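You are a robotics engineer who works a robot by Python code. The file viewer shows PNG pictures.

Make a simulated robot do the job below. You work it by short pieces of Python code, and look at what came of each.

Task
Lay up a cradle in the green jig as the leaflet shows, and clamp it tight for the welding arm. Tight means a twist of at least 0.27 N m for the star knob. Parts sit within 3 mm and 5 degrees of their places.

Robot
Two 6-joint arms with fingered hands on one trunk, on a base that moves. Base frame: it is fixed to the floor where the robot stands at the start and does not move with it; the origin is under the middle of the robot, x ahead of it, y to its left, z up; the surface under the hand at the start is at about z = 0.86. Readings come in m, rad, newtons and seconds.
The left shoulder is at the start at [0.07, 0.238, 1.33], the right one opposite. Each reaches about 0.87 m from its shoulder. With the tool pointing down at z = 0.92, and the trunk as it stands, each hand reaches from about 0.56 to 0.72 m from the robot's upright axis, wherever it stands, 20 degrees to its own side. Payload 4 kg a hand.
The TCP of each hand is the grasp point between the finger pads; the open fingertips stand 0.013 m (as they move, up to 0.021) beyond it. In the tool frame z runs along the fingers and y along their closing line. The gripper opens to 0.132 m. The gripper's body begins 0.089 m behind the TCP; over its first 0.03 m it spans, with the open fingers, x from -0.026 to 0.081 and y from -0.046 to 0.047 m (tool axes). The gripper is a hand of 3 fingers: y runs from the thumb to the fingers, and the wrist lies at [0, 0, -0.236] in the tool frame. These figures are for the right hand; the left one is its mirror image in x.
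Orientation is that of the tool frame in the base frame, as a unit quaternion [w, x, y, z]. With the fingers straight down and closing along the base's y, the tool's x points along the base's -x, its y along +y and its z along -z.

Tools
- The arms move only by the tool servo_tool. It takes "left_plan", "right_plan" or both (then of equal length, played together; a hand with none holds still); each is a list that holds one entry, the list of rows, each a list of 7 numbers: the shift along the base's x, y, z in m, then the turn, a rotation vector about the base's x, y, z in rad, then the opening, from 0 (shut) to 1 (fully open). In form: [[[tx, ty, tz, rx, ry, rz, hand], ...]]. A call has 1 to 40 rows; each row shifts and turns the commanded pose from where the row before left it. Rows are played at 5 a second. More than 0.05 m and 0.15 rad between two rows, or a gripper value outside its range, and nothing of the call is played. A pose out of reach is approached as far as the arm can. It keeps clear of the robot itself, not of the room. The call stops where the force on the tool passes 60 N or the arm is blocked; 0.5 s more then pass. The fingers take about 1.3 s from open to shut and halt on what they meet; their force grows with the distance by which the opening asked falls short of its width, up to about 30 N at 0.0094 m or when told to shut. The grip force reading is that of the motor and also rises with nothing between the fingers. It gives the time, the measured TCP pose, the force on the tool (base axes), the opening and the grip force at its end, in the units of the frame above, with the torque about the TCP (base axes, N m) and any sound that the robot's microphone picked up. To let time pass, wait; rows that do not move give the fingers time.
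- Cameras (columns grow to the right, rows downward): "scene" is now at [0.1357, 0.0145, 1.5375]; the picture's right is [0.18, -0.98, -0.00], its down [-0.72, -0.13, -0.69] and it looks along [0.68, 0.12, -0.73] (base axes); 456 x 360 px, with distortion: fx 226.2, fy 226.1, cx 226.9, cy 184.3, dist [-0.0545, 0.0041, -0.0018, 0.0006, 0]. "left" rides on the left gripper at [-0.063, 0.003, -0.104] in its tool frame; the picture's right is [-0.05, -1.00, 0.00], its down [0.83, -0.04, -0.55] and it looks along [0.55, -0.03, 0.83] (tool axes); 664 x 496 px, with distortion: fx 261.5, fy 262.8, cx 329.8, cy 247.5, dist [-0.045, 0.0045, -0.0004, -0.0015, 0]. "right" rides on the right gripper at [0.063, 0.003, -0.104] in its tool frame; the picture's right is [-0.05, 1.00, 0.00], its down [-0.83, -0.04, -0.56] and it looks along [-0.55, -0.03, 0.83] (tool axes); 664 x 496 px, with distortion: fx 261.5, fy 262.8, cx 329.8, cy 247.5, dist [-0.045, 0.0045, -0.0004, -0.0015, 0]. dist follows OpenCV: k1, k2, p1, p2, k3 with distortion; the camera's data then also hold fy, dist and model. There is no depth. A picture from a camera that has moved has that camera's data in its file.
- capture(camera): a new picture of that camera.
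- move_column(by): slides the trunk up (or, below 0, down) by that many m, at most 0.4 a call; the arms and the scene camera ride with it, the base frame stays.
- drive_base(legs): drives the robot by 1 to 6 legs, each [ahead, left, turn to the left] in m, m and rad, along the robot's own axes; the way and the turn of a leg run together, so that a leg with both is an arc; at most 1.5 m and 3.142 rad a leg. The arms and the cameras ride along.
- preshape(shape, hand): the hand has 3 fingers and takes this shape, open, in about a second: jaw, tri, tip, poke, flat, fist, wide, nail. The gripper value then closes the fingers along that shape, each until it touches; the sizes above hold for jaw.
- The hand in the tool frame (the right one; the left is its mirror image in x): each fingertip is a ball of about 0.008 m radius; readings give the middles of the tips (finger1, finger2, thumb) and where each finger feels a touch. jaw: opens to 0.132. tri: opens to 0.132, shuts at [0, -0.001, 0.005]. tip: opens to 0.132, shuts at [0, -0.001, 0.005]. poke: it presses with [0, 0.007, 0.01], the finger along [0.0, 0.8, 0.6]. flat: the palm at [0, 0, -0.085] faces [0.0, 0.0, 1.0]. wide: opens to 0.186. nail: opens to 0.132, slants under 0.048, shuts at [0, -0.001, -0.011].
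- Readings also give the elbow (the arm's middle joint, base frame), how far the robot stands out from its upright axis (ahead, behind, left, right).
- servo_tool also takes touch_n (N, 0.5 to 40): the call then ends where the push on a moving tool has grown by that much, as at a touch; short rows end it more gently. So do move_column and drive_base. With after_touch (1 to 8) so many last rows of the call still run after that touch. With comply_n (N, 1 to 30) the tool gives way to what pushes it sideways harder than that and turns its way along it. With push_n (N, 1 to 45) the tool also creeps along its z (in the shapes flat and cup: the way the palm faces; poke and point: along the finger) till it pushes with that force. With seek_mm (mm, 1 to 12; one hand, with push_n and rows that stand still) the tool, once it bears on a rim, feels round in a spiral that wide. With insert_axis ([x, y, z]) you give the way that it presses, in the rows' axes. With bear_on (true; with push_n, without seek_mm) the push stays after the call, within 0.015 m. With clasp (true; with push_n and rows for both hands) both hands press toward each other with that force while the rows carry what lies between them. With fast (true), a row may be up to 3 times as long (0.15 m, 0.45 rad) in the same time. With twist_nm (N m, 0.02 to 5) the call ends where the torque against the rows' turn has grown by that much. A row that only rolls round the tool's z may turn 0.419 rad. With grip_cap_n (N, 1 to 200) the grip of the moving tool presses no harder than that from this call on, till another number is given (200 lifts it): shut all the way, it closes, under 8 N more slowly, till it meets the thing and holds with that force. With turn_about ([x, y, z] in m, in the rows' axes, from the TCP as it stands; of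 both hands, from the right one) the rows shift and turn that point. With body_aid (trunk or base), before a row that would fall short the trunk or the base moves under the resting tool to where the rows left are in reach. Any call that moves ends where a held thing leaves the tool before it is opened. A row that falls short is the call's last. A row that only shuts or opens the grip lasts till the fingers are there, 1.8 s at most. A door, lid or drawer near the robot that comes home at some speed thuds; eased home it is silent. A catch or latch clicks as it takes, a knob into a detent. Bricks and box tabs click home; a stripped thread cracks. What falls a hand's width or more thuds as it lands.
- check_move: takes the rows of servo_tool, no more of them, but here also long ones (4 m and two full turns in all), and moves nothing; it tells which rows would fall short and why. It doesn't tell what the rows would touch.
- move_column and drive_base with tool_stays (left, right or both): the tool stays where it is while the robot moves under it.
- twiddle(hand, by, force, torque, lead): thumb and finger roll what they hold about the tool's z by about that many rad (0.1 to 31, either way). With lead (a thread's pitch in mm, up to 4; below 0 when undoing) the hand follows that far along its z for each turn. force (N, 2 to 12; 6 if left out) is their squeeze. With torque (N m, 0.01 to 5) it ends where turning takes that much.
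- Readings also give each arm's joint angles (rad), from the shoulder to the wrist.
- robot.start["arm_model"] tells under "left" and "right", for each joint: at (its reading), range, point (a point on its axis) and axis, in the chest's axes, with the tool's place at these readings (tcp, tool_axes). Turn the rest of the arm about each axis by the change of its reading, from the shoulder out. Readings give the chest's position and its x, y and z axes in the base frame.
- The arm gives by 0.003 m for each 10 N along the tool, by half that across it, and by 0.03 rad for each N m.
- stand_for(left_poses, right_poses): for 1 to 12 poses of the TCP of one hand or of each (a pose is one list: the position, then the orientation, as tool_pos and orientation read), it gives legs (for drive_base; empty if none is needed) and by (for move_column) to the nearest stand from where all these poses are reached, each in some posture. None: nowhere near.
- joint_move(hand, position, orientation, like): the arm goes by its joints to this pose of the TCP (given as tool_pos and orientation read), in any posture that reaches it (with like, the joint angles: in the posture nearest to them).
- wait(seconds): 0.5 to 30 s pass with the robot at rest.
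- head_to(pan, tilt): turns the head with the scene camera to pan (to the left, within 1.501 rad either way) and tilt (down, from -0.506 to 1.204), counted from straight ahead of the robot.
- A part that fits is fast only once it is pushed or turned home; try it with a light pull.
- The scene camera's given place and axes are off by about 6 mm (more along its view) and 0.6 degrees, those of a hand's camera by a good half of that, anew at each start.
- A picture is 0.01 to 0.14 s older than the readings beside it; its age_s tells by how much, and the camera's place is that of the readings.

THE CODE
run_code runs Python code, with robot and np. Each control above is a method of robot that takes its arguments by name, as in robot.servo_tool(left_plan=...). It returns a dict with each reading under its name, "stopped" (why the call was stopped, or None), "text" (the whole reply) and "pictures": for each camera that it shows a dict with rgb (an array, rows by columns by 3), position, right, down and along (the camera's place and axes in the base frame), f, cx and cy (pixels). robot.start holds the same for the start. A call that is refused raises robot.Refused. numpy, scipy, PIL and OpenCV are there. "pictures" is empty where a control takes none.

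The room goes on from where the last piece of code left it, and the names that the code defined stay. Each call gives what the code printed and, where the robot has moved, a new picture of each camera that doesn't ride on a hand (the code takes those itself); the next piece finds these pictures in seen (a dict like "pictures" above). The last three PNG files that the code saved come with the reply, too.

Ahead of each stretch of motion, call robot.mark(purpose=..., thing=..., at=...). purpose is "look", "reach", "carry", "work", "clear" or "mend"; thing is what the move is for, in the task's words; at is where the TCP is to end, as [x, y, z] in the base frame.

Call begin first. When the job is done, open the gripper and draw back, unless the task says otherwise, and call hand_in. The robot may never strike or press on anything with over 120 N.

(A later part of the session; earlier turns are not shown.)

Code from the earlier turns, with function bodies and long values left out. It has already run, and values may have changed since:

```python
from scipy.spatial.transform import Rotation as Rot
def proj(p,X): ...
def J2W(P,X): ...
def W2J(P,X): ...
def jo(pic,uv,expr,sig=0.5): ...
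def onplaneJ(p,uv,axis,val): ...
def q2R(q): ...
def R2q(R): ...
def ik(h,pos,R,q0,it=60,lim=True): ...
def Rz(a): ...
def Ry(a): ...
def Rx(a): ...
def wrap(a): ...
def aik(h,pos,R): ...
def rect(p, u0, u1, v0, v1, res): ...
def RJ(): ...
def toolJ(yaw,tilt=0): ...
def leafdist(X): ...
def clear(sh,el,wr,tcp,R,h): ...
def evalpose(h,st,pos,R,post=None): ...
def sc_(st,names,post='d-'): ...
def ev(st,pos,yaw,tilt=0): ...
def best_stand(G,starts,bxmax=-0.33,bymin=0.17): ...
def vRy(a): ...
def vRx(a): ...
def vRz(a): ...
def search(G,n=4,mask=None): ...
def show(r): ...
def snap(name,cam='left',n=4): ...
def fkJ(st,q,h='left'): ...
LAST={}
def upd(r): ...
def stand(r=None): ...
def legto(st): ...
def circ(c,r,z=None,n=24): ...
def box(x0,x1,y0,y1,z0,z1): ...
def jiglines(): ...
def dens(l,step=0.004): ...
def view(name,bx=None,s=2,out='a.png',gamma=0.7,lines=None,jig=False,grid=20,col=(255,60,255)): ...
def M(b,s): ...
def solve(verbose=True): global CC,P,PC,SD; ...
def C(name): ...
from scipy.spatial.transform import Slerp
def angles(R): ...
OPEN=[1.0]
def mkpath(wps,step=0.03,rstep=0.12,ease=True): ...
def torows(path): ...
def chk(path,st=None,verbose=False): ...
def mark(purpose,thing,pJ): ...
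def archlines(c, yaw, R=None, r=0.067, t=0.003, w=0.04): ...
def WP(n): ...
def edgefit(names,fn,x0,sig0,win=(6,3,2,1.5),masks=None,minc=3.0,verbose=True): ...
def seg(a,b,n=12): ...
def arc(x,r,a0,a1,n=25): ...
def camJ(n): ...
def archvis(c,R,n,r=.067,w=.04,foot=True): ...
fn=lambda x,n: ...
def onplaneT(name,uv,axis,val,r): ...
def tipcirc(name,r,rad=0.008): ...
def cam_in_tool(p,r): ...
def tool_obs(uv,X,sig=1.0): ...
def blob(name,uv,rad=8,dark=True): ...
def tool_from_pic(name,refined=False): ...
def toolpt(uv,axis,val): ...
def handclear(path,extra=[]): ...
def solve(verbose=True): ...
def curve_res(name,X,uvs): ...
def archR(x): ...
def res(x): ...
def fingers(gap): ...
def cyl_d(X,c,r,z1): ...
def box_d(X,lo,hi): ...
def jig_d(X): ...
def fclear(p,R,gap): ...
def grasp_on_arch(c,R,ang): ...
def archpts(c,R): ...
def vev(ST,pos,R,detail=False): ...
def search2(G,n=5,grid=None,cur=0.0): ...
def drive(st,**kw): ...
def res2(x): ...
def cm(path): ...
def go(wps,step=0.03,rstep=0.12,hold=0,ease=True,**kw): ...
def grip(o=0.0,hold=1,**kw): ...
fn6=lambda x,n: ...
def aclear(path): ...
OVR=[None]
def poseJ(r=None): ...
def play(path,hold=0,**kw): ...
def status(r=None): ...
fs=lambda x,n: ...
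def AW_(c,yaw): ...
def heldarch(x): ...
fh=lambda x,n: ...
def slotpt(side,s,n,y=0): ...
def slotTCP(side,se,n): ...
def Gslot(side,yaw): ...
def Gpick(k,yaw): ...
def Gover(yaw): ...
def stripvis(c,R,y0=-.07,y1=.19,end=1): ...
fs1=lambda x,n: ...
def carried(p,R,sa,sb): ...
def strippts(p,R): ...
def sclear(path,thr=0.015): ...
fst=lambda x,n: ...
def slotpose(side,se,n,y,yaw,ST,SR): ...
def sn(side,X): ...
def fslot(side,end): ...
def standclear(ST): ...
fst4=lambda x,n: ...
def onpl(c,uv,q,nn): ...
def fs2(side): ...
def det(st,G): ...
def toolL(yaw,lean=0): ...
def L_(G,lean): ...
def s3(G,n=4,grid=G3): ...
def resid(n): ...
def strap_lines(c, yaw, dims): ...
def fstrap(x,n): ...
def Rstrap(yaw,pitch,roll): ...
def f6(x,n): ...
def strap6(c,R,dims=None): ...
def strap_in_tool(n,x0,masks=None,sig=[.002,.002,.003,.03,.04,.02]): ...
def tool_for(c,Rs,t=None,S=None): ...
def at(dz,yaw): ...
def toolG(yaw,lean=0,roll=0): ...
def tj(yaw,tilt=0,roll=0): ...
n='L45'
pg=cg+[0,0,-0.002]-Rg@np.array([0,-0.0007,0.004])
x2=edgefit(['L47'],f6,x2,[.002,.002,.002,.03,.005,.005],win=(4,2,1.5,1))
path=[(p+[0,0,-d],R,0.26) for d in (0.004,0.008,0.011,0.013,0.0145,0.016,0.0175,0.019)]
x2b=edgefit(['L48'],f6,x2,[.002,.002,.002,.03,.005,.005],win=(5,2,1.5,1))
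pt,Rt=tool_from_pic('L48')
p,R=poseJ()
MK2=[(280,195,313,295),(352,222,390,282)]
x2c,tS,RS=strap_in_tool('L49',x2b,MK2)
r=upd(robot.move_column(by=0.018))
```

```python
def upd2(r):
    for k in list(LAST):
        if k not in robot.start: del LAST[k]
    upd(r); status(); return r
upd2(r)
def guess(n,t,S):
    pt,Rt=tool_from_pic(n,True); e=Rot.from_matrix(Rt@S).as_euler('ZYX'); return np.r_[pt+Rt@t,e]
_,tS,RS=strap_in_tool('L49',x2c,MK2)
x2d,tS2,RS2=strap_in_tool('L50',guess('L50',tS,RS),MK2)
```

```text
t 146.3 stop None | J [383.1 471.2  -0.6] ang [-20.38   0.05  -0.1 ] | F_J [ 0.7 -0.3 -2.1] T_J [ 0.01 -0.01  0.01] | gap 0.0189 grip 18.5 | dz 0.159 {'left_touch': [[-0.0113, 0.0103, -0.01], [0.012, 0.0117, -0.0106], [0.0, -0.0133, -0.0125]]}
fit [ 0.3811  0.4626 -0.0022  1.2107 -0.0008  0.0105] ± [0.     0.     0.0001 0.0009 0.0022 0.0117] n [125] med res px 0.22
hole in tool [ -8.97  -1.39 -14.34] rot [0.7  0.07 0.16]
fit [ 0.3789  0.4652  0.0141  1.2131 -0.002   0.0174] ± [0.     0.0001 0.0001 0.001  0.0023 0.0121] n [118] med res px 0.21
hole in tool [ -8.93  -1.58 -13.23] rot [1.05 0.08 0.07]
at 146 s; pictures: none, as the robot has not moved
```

```python
r=upd2(robot.wait(seconds=2)); print(r['left_fingertips'])
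snap('L51'); x2e,tS3,RS3=strap_in_tool('L51',guess('L51',tS2,RS2),MK2)
view('L50',(280,190,420,300),6,'/tmp/a.png',0.8); view('L51',(280,190,420,300),6,'/tmp/b.png',0.8)
```

```text
t 148.3 stop None | J [383.7 471.2  -0.7] ang [-20.38   0.05  -0.1 ] | F_J [ 0.1 -0.  -1.9] T_J [0.   0.   0.02] | gap 0.0189 grip 17.8 | dz 0.159 {'left_touch': [[-0.0126, 0.0107, -0.0107], [0.0123, 0.0113, -0.0101], [-0.0005, -0.0129, -0.012]]}
[[-0.0115, 0.0177, -0.011], [0.0117, 0.0178, -0.011], [-0.0009, -0.0187, -0.0129]]
fit [ 0.3793  0.4651  0.0141  1.2131 -0.002   0.019 ] ± [0.     0.0001 0.0001 0.001  0.0023 0.0119] n [118] med res px 0.21
hole in tool [ -8.92  -1.58 -13.22] rot [1.14 0.09 0.08]
at 148 s; pictures: scene, a.png, b.png
```

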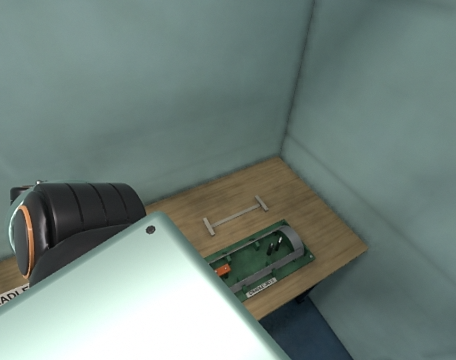

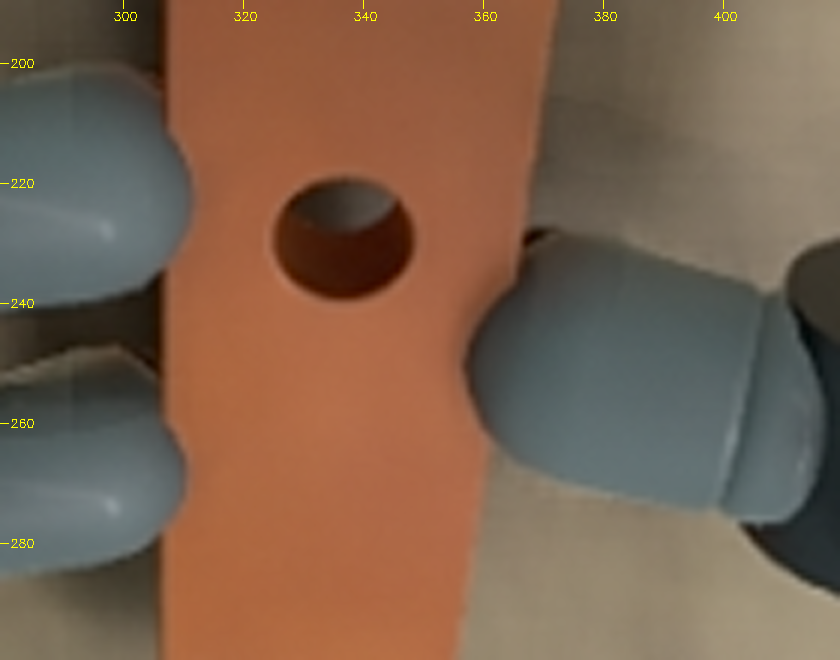

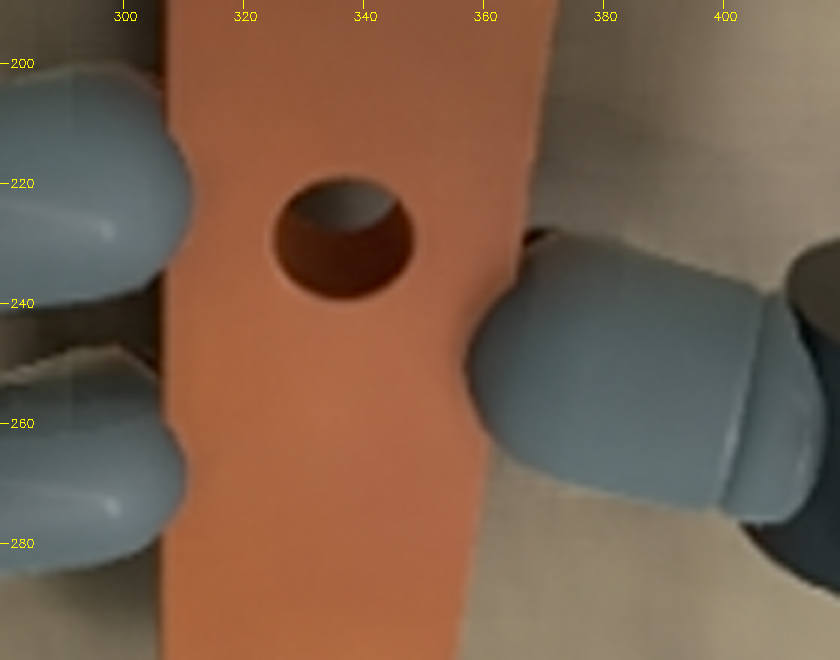

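```python
from scipy.interpolate import PchipInterpolator as PCH
def smooth(W,n=60):
    p0,R0=poseJ(); ps=np.array([p0]+[w[0] for w in W]); Rs=Rot.from_matrix([R0]+[w[1] for w in W]); os_=[OPEN[0]]+[w[2] for w in W]
    s=np.r_[0,np.cumsum(np.linalg.norm(np.diff(ps,axis=0),axis=1)+1e-4)]; u=np.linspace(0,s[-1],n+1)[1:]; u[-1]=s[-1]
    return list(zip(PCH(s,ps)(u),Slerp(s,Rs)(u).as_matrix(),np.interp(u,s,os_)))
tS=tS3; e=Rot.from_matrix(RS3@np.diag([1,-1,-1])).as_rotvec(); e[0]*=0.5; RS=Rot.from_rotvec(e).as_matrix()@np.diag([1,-1,-1])
ph,Rh=tool_for([0,-P['sy'],0.1095],Rz(-np.pi/2)); print(ph,angles(Rh))
p,R=poseJ()
W=[(np.array([0.378,0.44,0.016]),toolJ(-24),0),(np.array([0.365,0.35,0.026]),toolJ(-40),0),(np.array([0.335,0.23,0.032]),toolJ(-68),0),(np.array([0.26,0.07,0.045]),toolJ(-108),0),(np.array([0.16,-0.06,0.08]),toolJ(-148),0),(np.array([0.07,-0.122,0.104]),toolJ(-172),0),(np.array([0.015,-0.136,0.103]),toolJ(-179),0),(ph,Rh,0)]
path=mkpath(smooth(W),0.03,0.11)
chk(path,verbose=True); handclear(path)
def strapclear(path):
    Q=np.array([[a,b,c] for a in np.linspace(-.048,.066,20) for b in (-.012,0,.012) for c in (-.01,)])
    o=[]
    for p,R,_ in path:
        X=p+(tS+Q@RS.T)@R.T; D=jig_d(X); D['knob']=cyl_d(X,WP('k1')[:2],.02,.0105); D['saddle']=D['saddle']-0.004
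        k=min(D,key=lambda k:D[k].min()); o.append((k,round(D[k].min()*1000)))
    print(o)
strapclear(path); print(cm(path))
```

```text
[-0.0017 -0.1368  0.0963] [-179.92   -0.57    0.09]
[0.382 0.462 0.006] 0.18 0.114 [-0.7   0.99 -0.    0.66  1.94 -0.76 -0.33]
[0.378 0.441 0.015] 0.22 0.129 [-0.81  1.05 -0.    0.82  1.95 -0.7  -0.24]
[0.374 0.412 0.021] 0.17 0.136 [-0.85  1.1  -0.    0.94  1.91 -0.67 -0.19]
[0.37  0.383 0.024] 0.14 0.139 [-0.85  1.13 -0.    1.01  1.83 -0.66 -0.15]
[0.366 0.355 0.026] 0.12 0.14 [-0.83  1.15 -0.    1.08  1.74 -0.67 -0.11]
[0.361 0.327 0.027] 0.12 0.139 [-0.79  1.15 -0.    1.13  1.64 -0.7  -0.11]
[0.355 0.301 0.029] 0.13 0.136 [-0.74  1.15 -0.    1.17  1.54 -0.74 -0.12]
[0.348 0.274 0.03 ] 0.14 0.13 [-0.67  1.13 -0.    1.21  1.44 -0.79 -0.14]
[0.341 0.248 0.031] 0.17 0.124 [-0.6   1.1  -0.    1.24  1.35 -0.85 -0.17]
[0.332 0.222 0.032] 0.2 0.116 [-0.53  1.07 -0.    1.26  1.26 -0.92 -0.22]
[0.323 0.197 0.034] 0.24 0.106 [-0.46  1.03 -0.    1.29  1.17 -0.98 -0.28]
[0.313 0.172 0.036] 0.29 0.096 [-0.38  0.98 -0.    1.31  1.09 -1.05 -0.35]
[0.301 0.147 0.037] 0.34 0.086 [-0.31  0.93 -0.    1.33  1.01 -1.12 -0.42]
[0.289 0.122 0.039] 0.3 0.075 [-0.24  0.88 -0.    1.34  0.93 -1.19 -0.5 ]
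[0.276 0.098 0.042] 0.26 0.065 [-0.18  0.82 -0.    1.35  0.86 -1.25 -0.59]
[0.263 0.075 0.044] 0.22 0.055 [-0.11  0.76 -0.    1.36  0.79 -1.31 -0.68]
[0.25  0.053 0.048] 0.19 0.048 [-0.06  0.71 -0.    1.37  0.73 -1.36 -0.77]
[0.236 0.032 0.052] 0.18 0.044 [-0.01  0.65 -0.    1.37  0.66 -1.41 -0.86]
[0.221 0.011 0.058] 0.17 0.042 [ 0.04  0.6   0.    1.38  0.6  -1.46 -0.96]
[ 0.206 -0.01   0.064] 0.18 0.045 [ 0.09  0.54  0.    1.38  0.54 -1.5  -1.05]
[ 0.19  -0.029  0.07 ] 0.19 0.047 [ 0.13  0.49  0.    1.39  0.48 -1.54 -1.15]
[ 0.173 -0.048  0.076] 0.22 0.055 [ 0.17  0.43  0.    1.39  0.42 -1.58 -1.25]
[ 0.154 -0.065  0.082] 0.27 0.067 [ 0.21  0.37  0.    1.39  0.37 -1.62 -1.34]
[ 0.133 -0.083  0.09 ] 0.33 0.083 [ 0.25  0.31  0.    1.4   0.3  -1.65 -1.44]
[ 0.11  -0.1    0.097] 0.32 0.102 [ 0.28  0.24  0.    1.4   0.24 -1.68 -1.53]
[ 0.086 -0.115  0.103] 0.3 0.122 [ 0.3   0.18  0.    1.4   0.17 -1.71 -1.63]
[ 0.06  -0.126  0.104] 0.24 0.142 [ 0.31  0.11  0.    1.4   0.1  -1.72 -1.71]
[ 0.032 -0.133  0.104] 0.16 0.161 [ 0.32  0.03  0.    1.4   0.03 -1.72 -1.76]
[ 0.009 -0.136  0.101] 0.11 0.175 [ 0.31 -0.02  0.    1.41 -0.02 -1.72 -1.79]
[-0.002 -0.137  0.096] 0.08 0.18 [ 0.3  -0.05  0.    1.4  -0.03 -1.71 -1.8 ]
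rows 30 min margin 0.085 at 29 min clearance 0.042 max dq 0.16
hand-leaflet clearance 0.141 at 9
[('table', 21), ('table', 31), ('knob', 25), ('knob', 18), ('knob', 18), ('knob', 20), ('knob', 21), ('knob', 23), ('knob', 29), ('table', 47), ('table', 49), ('table', 51), ('table', 52), ('table', 54), ('table', 57), ('table', 59), ('table', 63), ('table', 67), ('table', 73), ('table', 79), ('table', 85), ('post', 79), ('post', 67), ('post', 60), ('post', 61), ('post', 62), ('stud', 48), ('stud', 22), ('stud', 11), ('stud', 6)]
True
at 148 s; pictures: scene
```

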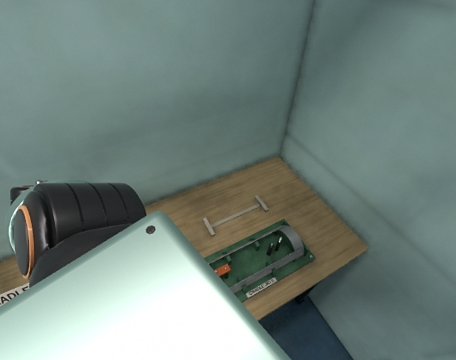

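```python
mark('carry','second orange strap',ph)
r=play(path); print(r['left_fingertips'])
snap('L52'); view('L52',None,2,'/tmp/a.png',0.8,jig=True)
x2f,tS4,RS4=strap_in_tool('L52',guess('L52',tS,RS),MK2)
```

```text
t 154.7 stop None | J [  -3.  -136.4   98.4] ang [-179.99   -0.57   -0.  ] | F_J [ 0.3 -0.2 -1.8] T_J [-0.01 -0.01  0.02] | gap 0.0188 grip 17.3 | dz 0.16 {'left_touch': [[-0.0122, 0.0118, -0.0108], [0.0122, 0.0106, -0.0113], [0.0001, -0.013, -0.0111]]}
[[-0.0118, 0.0163, -0.011], [0.0117, 0.0178, -0.011], [-0.0009, -0.0187, -0.0129]]
fit [-0.0006 -0.1276  0.1124 -1.5726  0.0166 -0.0002] ± [0.     0.     0.0002 0.0008 0.0024 0.012 ] n [120] med res px 0.22
hole in tool [ -9.56  -1.43 -14.24] rot [ 0.55 -0.89  0.05]
at 155 s; pictures: scene, a.png
```

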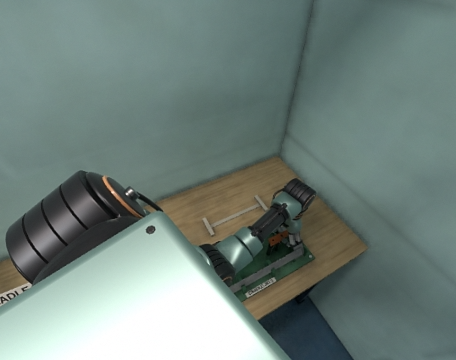

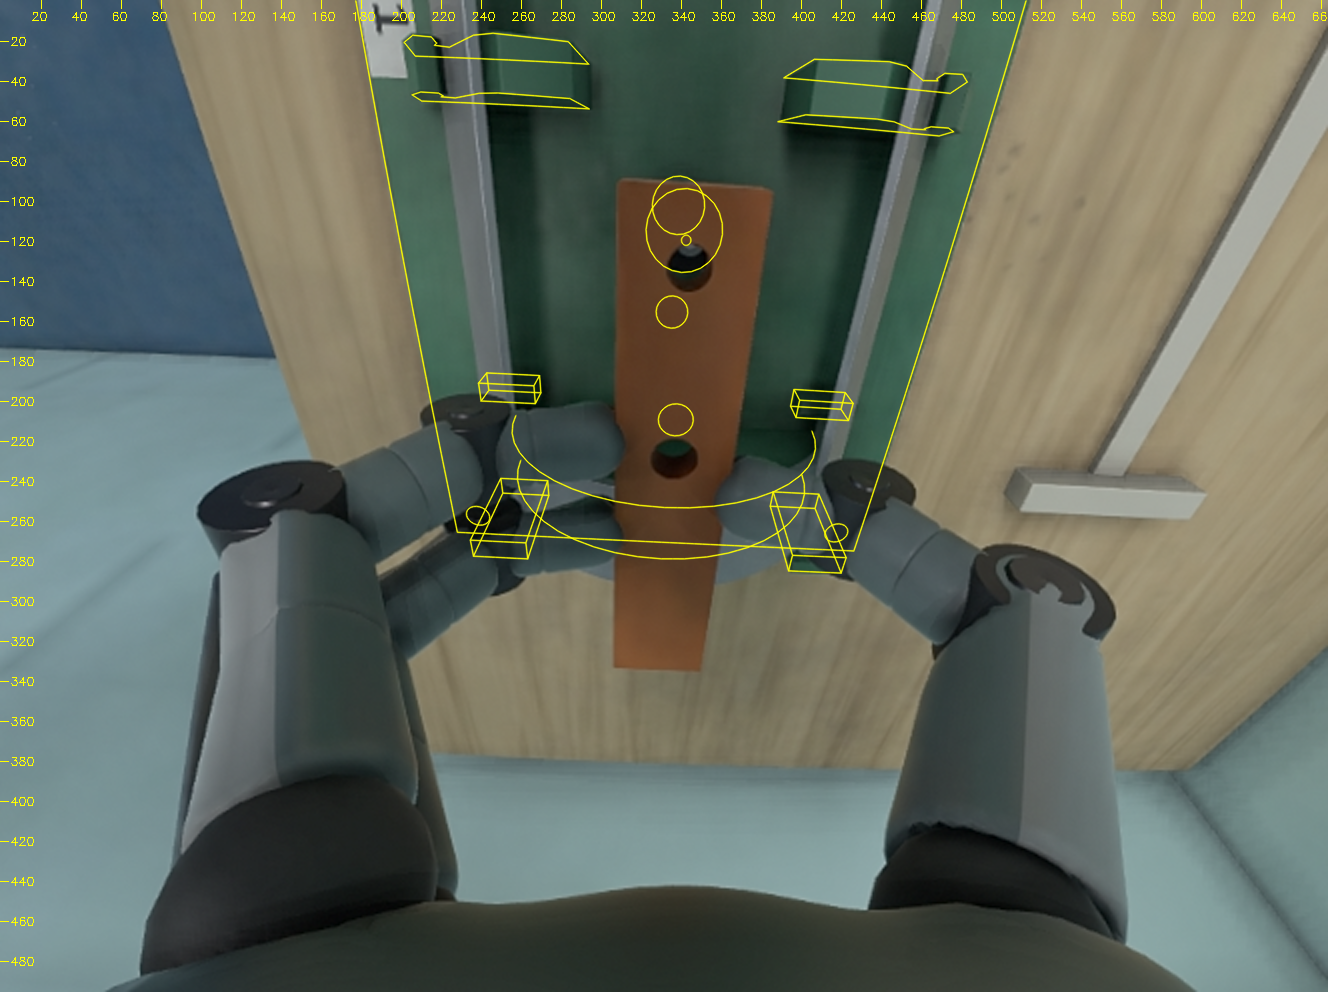

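```python
view('L52',(195,5,305,65),10,'/tmp/a.png',0.6)
view('L52',(380,15,490,75),10,'/tmp/b.png',0.6)
view('L52',(300,80,440,250),7,'/tmp/c.png',0.5)
```

```text
at 155 s; pictures: a.png, b.png, c.png
```

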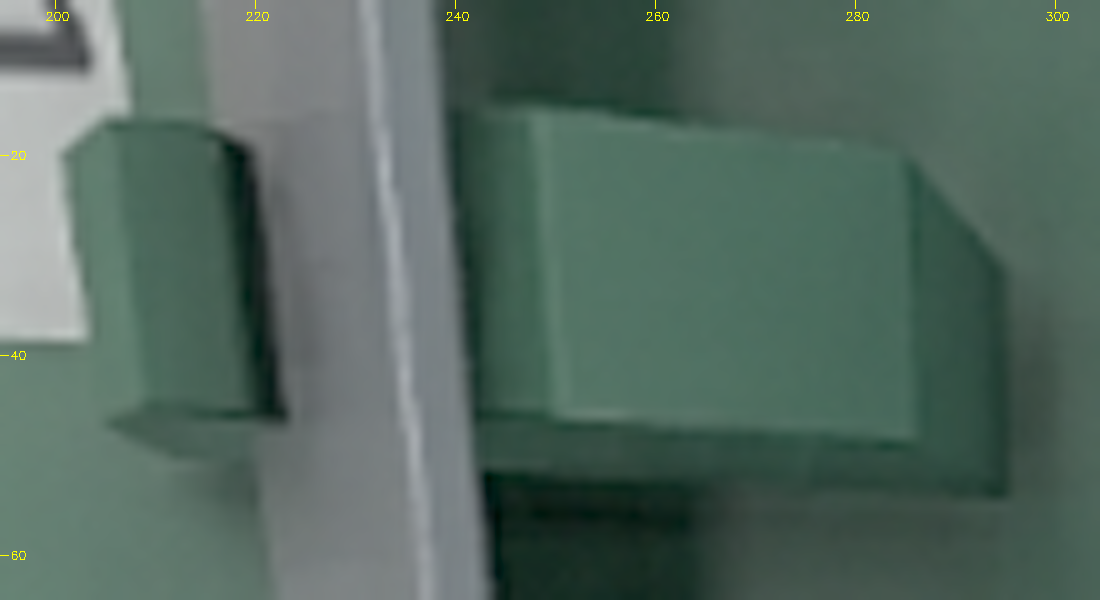

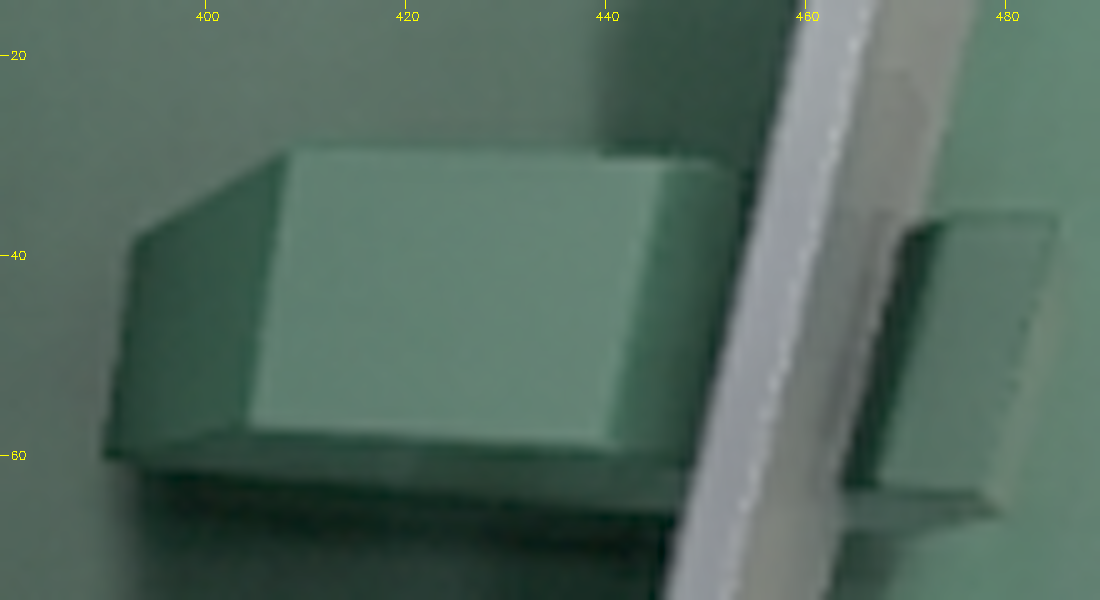

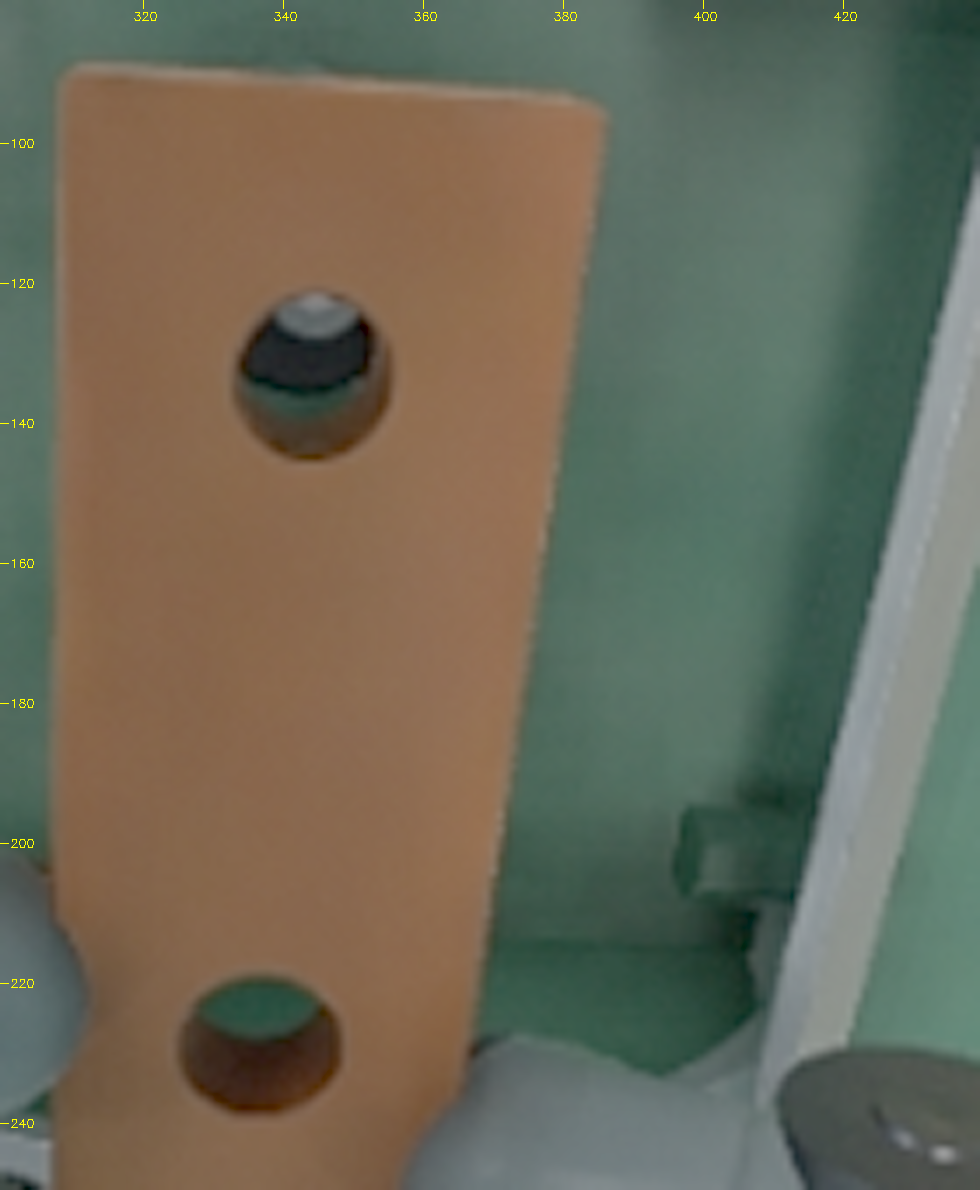

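```python
m=M((235,75),6)
a=onplaneJ(C('L40'),m(644,276),2,0.0785); b=onplaneJ(C('L40'),m(636,318),2,P['hz']); print(a,b)
n='L52'; m=M((195,5),10)
jo(n,m(908,155),'-qx0,-qy+qt,qz0',0.6); jo(n,m(916,438),'-qx0,-qy-qt,qz0',0.6); jo(n,m(528,106),'-qx2,-qy+qt,qz2',0.7); jo(n,m(553,417),'-qx2,-qy-qt,qz2',0.7); jo(n,m(1008,495),'-qx0,-qy-qt,0',0.6); jo(n,m(1008,268),'-qx0,-qy+qt,0',0.7)
m=M((380,15),10)
jo(n,m(288,149),'qx0,-qy+qt,qz0',0.6); jo(n,m(247,427),'qx0,-qy-qt,qz0',0.6); jo(n,m(668,160),'qx2,-qy+qt,qz2',0.7); jo(n,m(610,447),'qx2,-qy-qt,qz2',0.7); jo(n,m(103,460),'qx0,-qy-qt,0',0.6); jo(n,m(134,238),'qx0,-qy+qt,0',0.7)
m=M((300,80),7)
jo(n,m(315,340),f'0,-ny-{a[1]-P["ny"]:.5f},0.0785',0.4); jo(n,m(307,395),f'0,-ny-{b[1]-P["ny"]:.5f},hz',0.7)
solve(False); resid(n)
x2f,tS,RS4=strap_in_tool('L52',guess('L52',tS4,RS4),MK2); print(np.degrees(x2f[3:]))
view(n,(300,80,440,250),6,'/tmp/c.png',0.5,lines=f6(x2f,n)+[circ([0,-P['ny'],P['hz']],.0087),circ([0,-P['ny'],.0785],.003),circ([0,-P['sy'],P['sz']],.004)])
```

```text
[-0.0004  0.0955  0.0785] [-0.0005  0.101   0.0673]
[('-qx0,-qy+qt,qz0', [0.1, 0.1]), ('-qx0,-qy-qt,qz0', [0.0, 0.4]), ('-qx2,-qy+qt,qz2', [0.4, 0.7]), ('-qx2,-qy-qt,qz2', [0.3, -0.3]), ('-qx0,-qy-qt,0', [0.1, -0.1]), ('-qx0,-qy+qt,0', [-0.2, 0.1]), ('qx0,-qy+qt,qz0', [0.5, -0.3]), ('qx0,-qy-qt,qz0', [0.2, -0.2]), ('qx2,-qy+qt,qz2', [0.2, -0.1]), ('qx2,-qy-qt,qz2', [-0.2, -0.1]), ('qx0,-qy-qt,0', [0.2, -0.1]), ('qx0,-qy+qt,0', [0.1, 0.1]), ('0,-ny-0.00355,0.0785', [-0.4, -0.1]), ('0,-ny-0.00896,hz', [-1.1, -0.0])]
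L52 [  -3.1 -137.2   97.6] [179.96  -0.49   0.06]
fit [-0.0017 -0.1276  0.1119 -1.5723  0.0168  0.001 ] ± [0.     0.     0.0002 0.0008 0.0024 0.012 ] n [120] med res px 0.22
hole in tool [ -9.56  -1.3  -14.22] rot [ 0.55 -0.9   0.04]
[-90.0837   0.961    0.0556]
at 155 s; pictures: c.png
```

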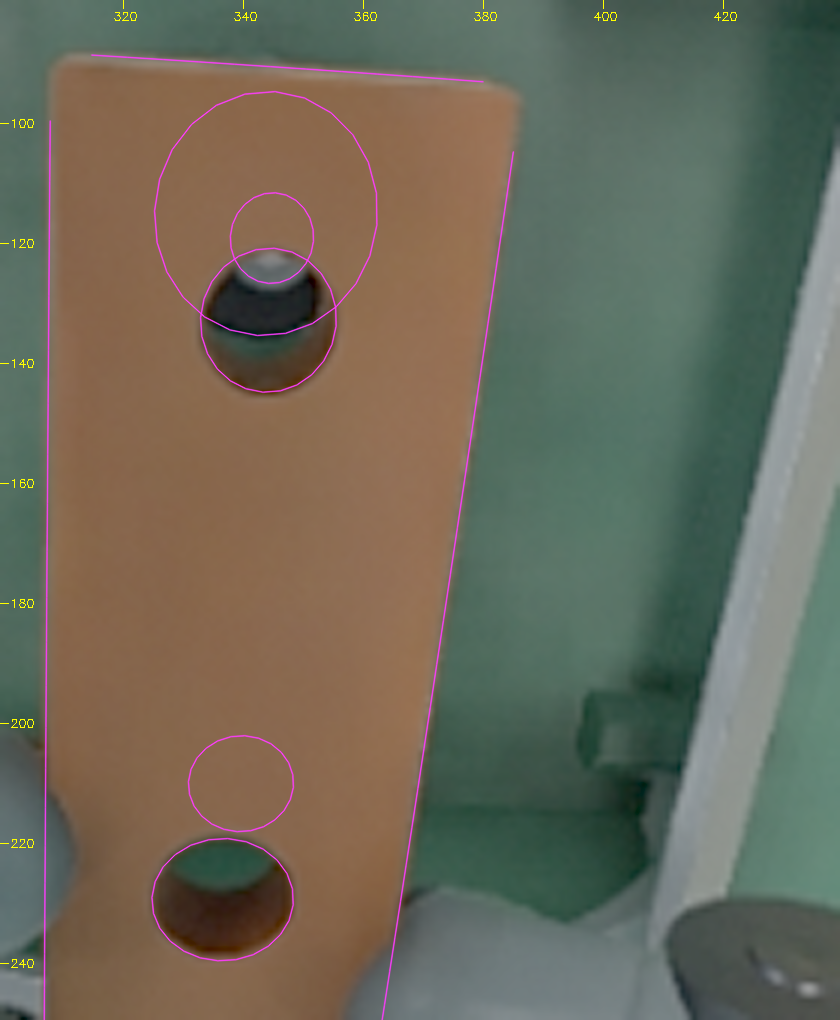

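```python
e=Rot.from_matrix(RS4@np.diag([1,-1,-1])).as_rotvec(); RS=Rot.from_rotvec(e).as_matrix()@np.diag([1,-1,-1])
OVR[0]=tool_from_pic('L52',True)
path=[tool_for([-0.0001,-P['sy'],z],Rz(-np.pi/2))+(0,) for z in (0.109,0.106,0.104,0.102,0.099,0.095,0.092,0.089,0.085,0.081,0.0785,0.0765,0.075)]
print(cm(path))
mark('carry','second orange strap',path[-3][0])
r=play(path,touch_n=4.5)
snap('L53'); view('L53',(200,20,480,350),3,'/tmp/a.png',0.7)
```

```text
True
t 157.9 stop stopped in row 13 (left hand): the force on the tool changed by as much as was asked; the commanded pose now lies on the row's line, as far along as the tool got | J [  -0.6 -137.7   63.9] ang [-180.     -0.53   -0.83] | F_J [-0.4  1.4 -0.1] T_J [ 0.01 -0.02  0.  ] | gap 0.0189 grip 18.2 | dz 0.159 {'left_touch': [[-0.0118, 0.011, -0.0118], [0.0123, 0.0105, -0.011], [0.0, -0.0129, -0.0122]]}
at 158 s; pictures: scene, a.png
```

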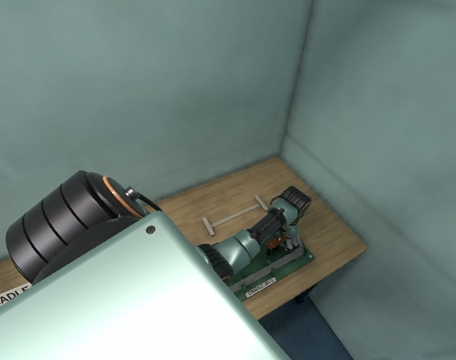

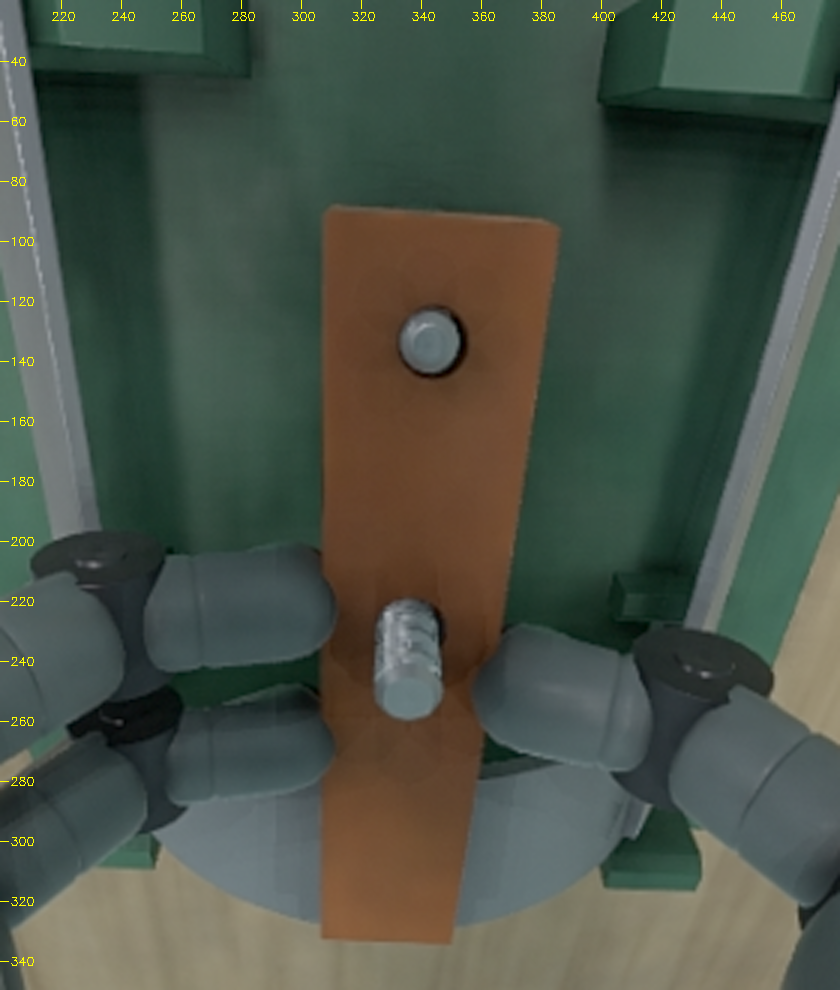

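```python
view('L47',(345,310,415,375),14,'/tmp/a.png',0.55)
view('L36',(555,310,625,380),14,'/tmp/b.png',0.9)
from scipy.ndimage import map_coordinates
for nm in ('L36','L35','L33'):
    c=C(nm); z=np.arange(0.066,0.092,0.00005); o=W2J(P,c['position']); d=o[:2]-[0,P['sy']]; d/=np.linalg.norm(d)
    X=np.stack([z*0+d[0]*.004,z*0+P['sy']+d[1]*.004,z],1); uv=proj(c,J2W(P,X)); v=map_coordinates(c['f32'].mean(2),[uv[:,1],uv[:,0]],order=3); v-=np.polyval(np.polyfit(z,v,3),z)
    ps=np.arange(0.0008,0.004,0.00001); A=[abs((v*np.hanning(len(v))*np.exp(2j*np.pi*z/q)).sum()) for q in ps]; print(nm,ps[np.argmax(A)],max(A)/np.mean(A))
```

```text
L36 0.0012500000000000011 3.3453060363673957
L35 0.0017100000000000023 4.1300000721628525
L33 0.0032300000000000063 2.44449181958334
at 158 s; pictures: a.png, b.png
```

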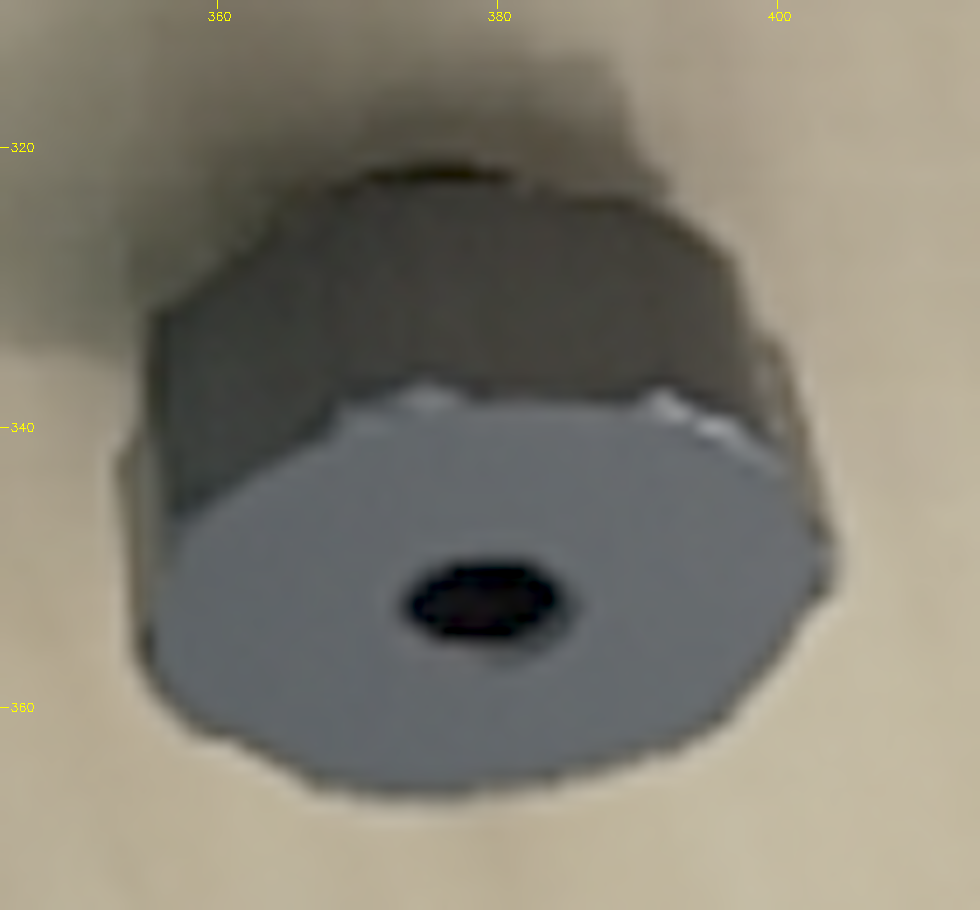

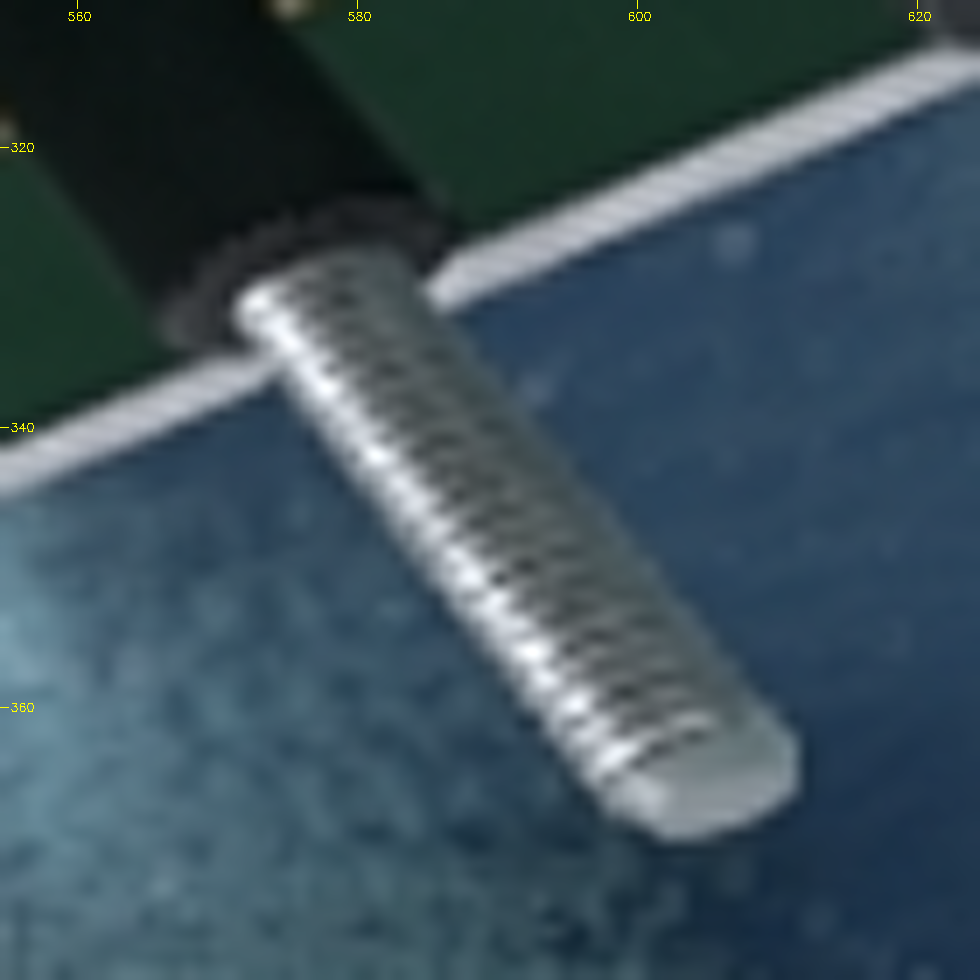

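```python
p,R=poseJ(); pu=np.array([0.025,-0.125,0.125])
mark('clear','second orange strap',pu)
OPEN[0]=0.27
path=[(p,R,0.27)]+mkpath(smooth([(p+[0,0,0.02],R,0.27),(p+[0.002,0.001,0.042],toolJ(-176),0.3),(pu,toolJ(-160),0.3)]),0.025,0.12); OPEN[0]=0
chk(path); print(cm(path))
r=play(path)
r=upd2(robot.preshape(shape='tip',hand='left')); OPEN[0]=1.0; print(r['left_fingertips'])
snap('L54'); view('L54',None,2,'/tmp/a.png',0.8,jig=True)
```

```text
rows 8 min margin 0.091 at 3 min clearance 0.16 max dq 0.09
True
t 161.6 stop None | J [  25.6 -123.7  125.3] ang [-160.41    0.16    0.  ] | F_J [-0.1  0.8 -0.5] T_J [ 0.03  0.   -0.02] | gap 0.038 grip 0.0 | dz 0.16 {}
t 162.5 stop None | J [  25.5 -123.8  125.3] ang [-160.41    0.16    0.  ] | F_J [-0.1  0.  -0.8] T_J [ 0.02 -0.01 -0.01] | gap 0.1291 grip 0.2 | dz 0.16 {}
[[-0.0123, 0.0709, 0.0054], [0.0121, 0.0713, 0.0067], [0.0004, -0.0718, 0.0051]]
at 163 s; pictures: scene, a.png
```

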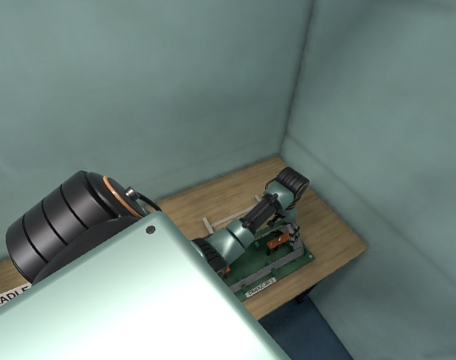

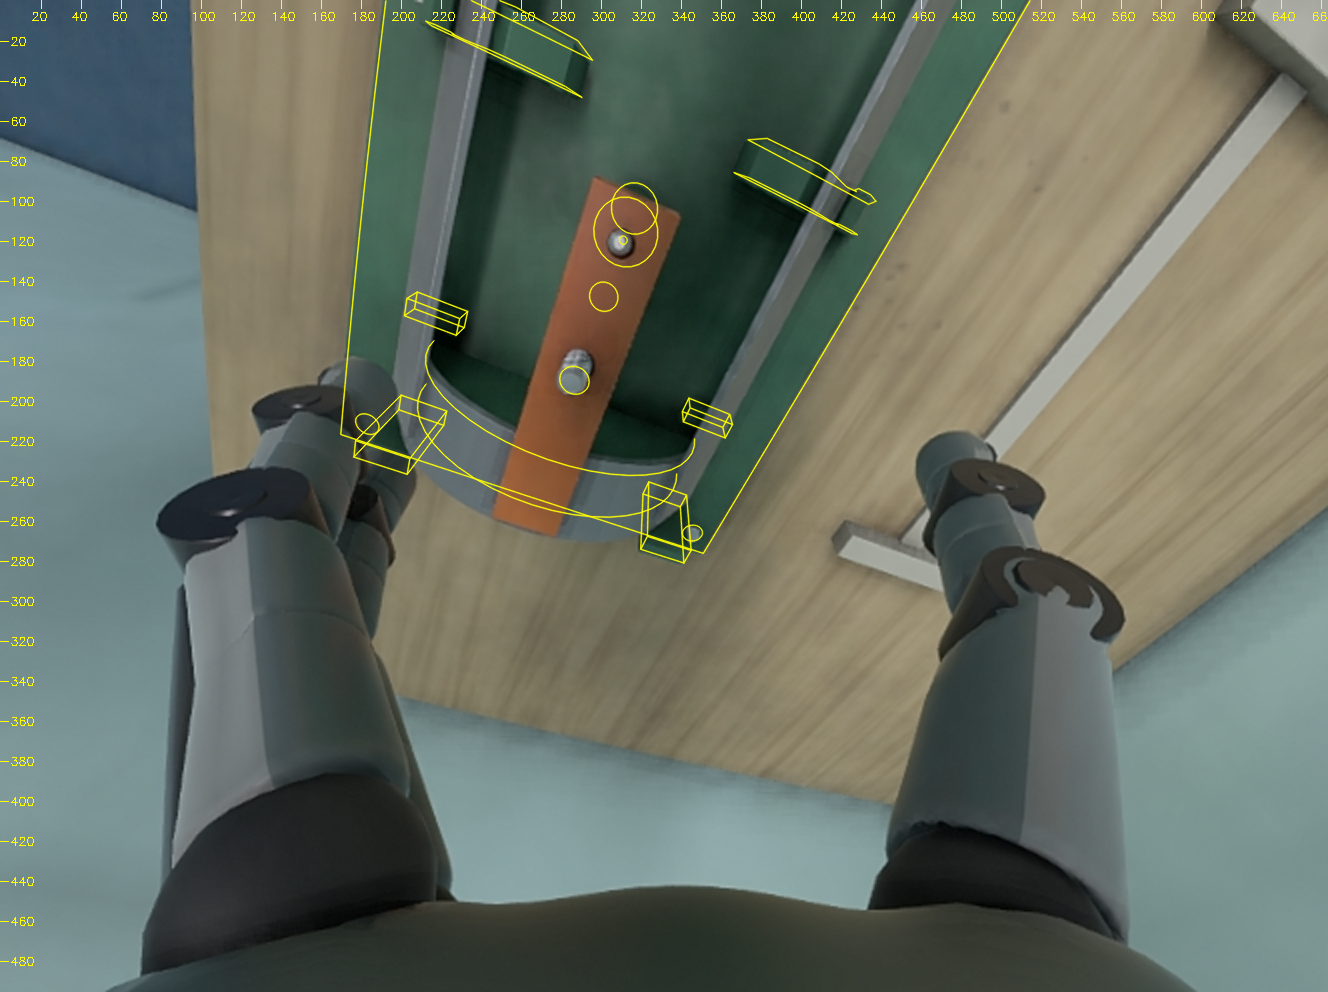

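```python
snap('L54',n=10)
view('L54',(165,140,255,245),11,'/tmp/a.png',0.55)
view('L54',(300,190,380,290),11,'/tmp/b.png',0.55)
view('L54',(240,0,445,205),6,'/tmp/c.png',0.55)
```

```text
at 163 s; pictures: a.png, b.png, c.png
```

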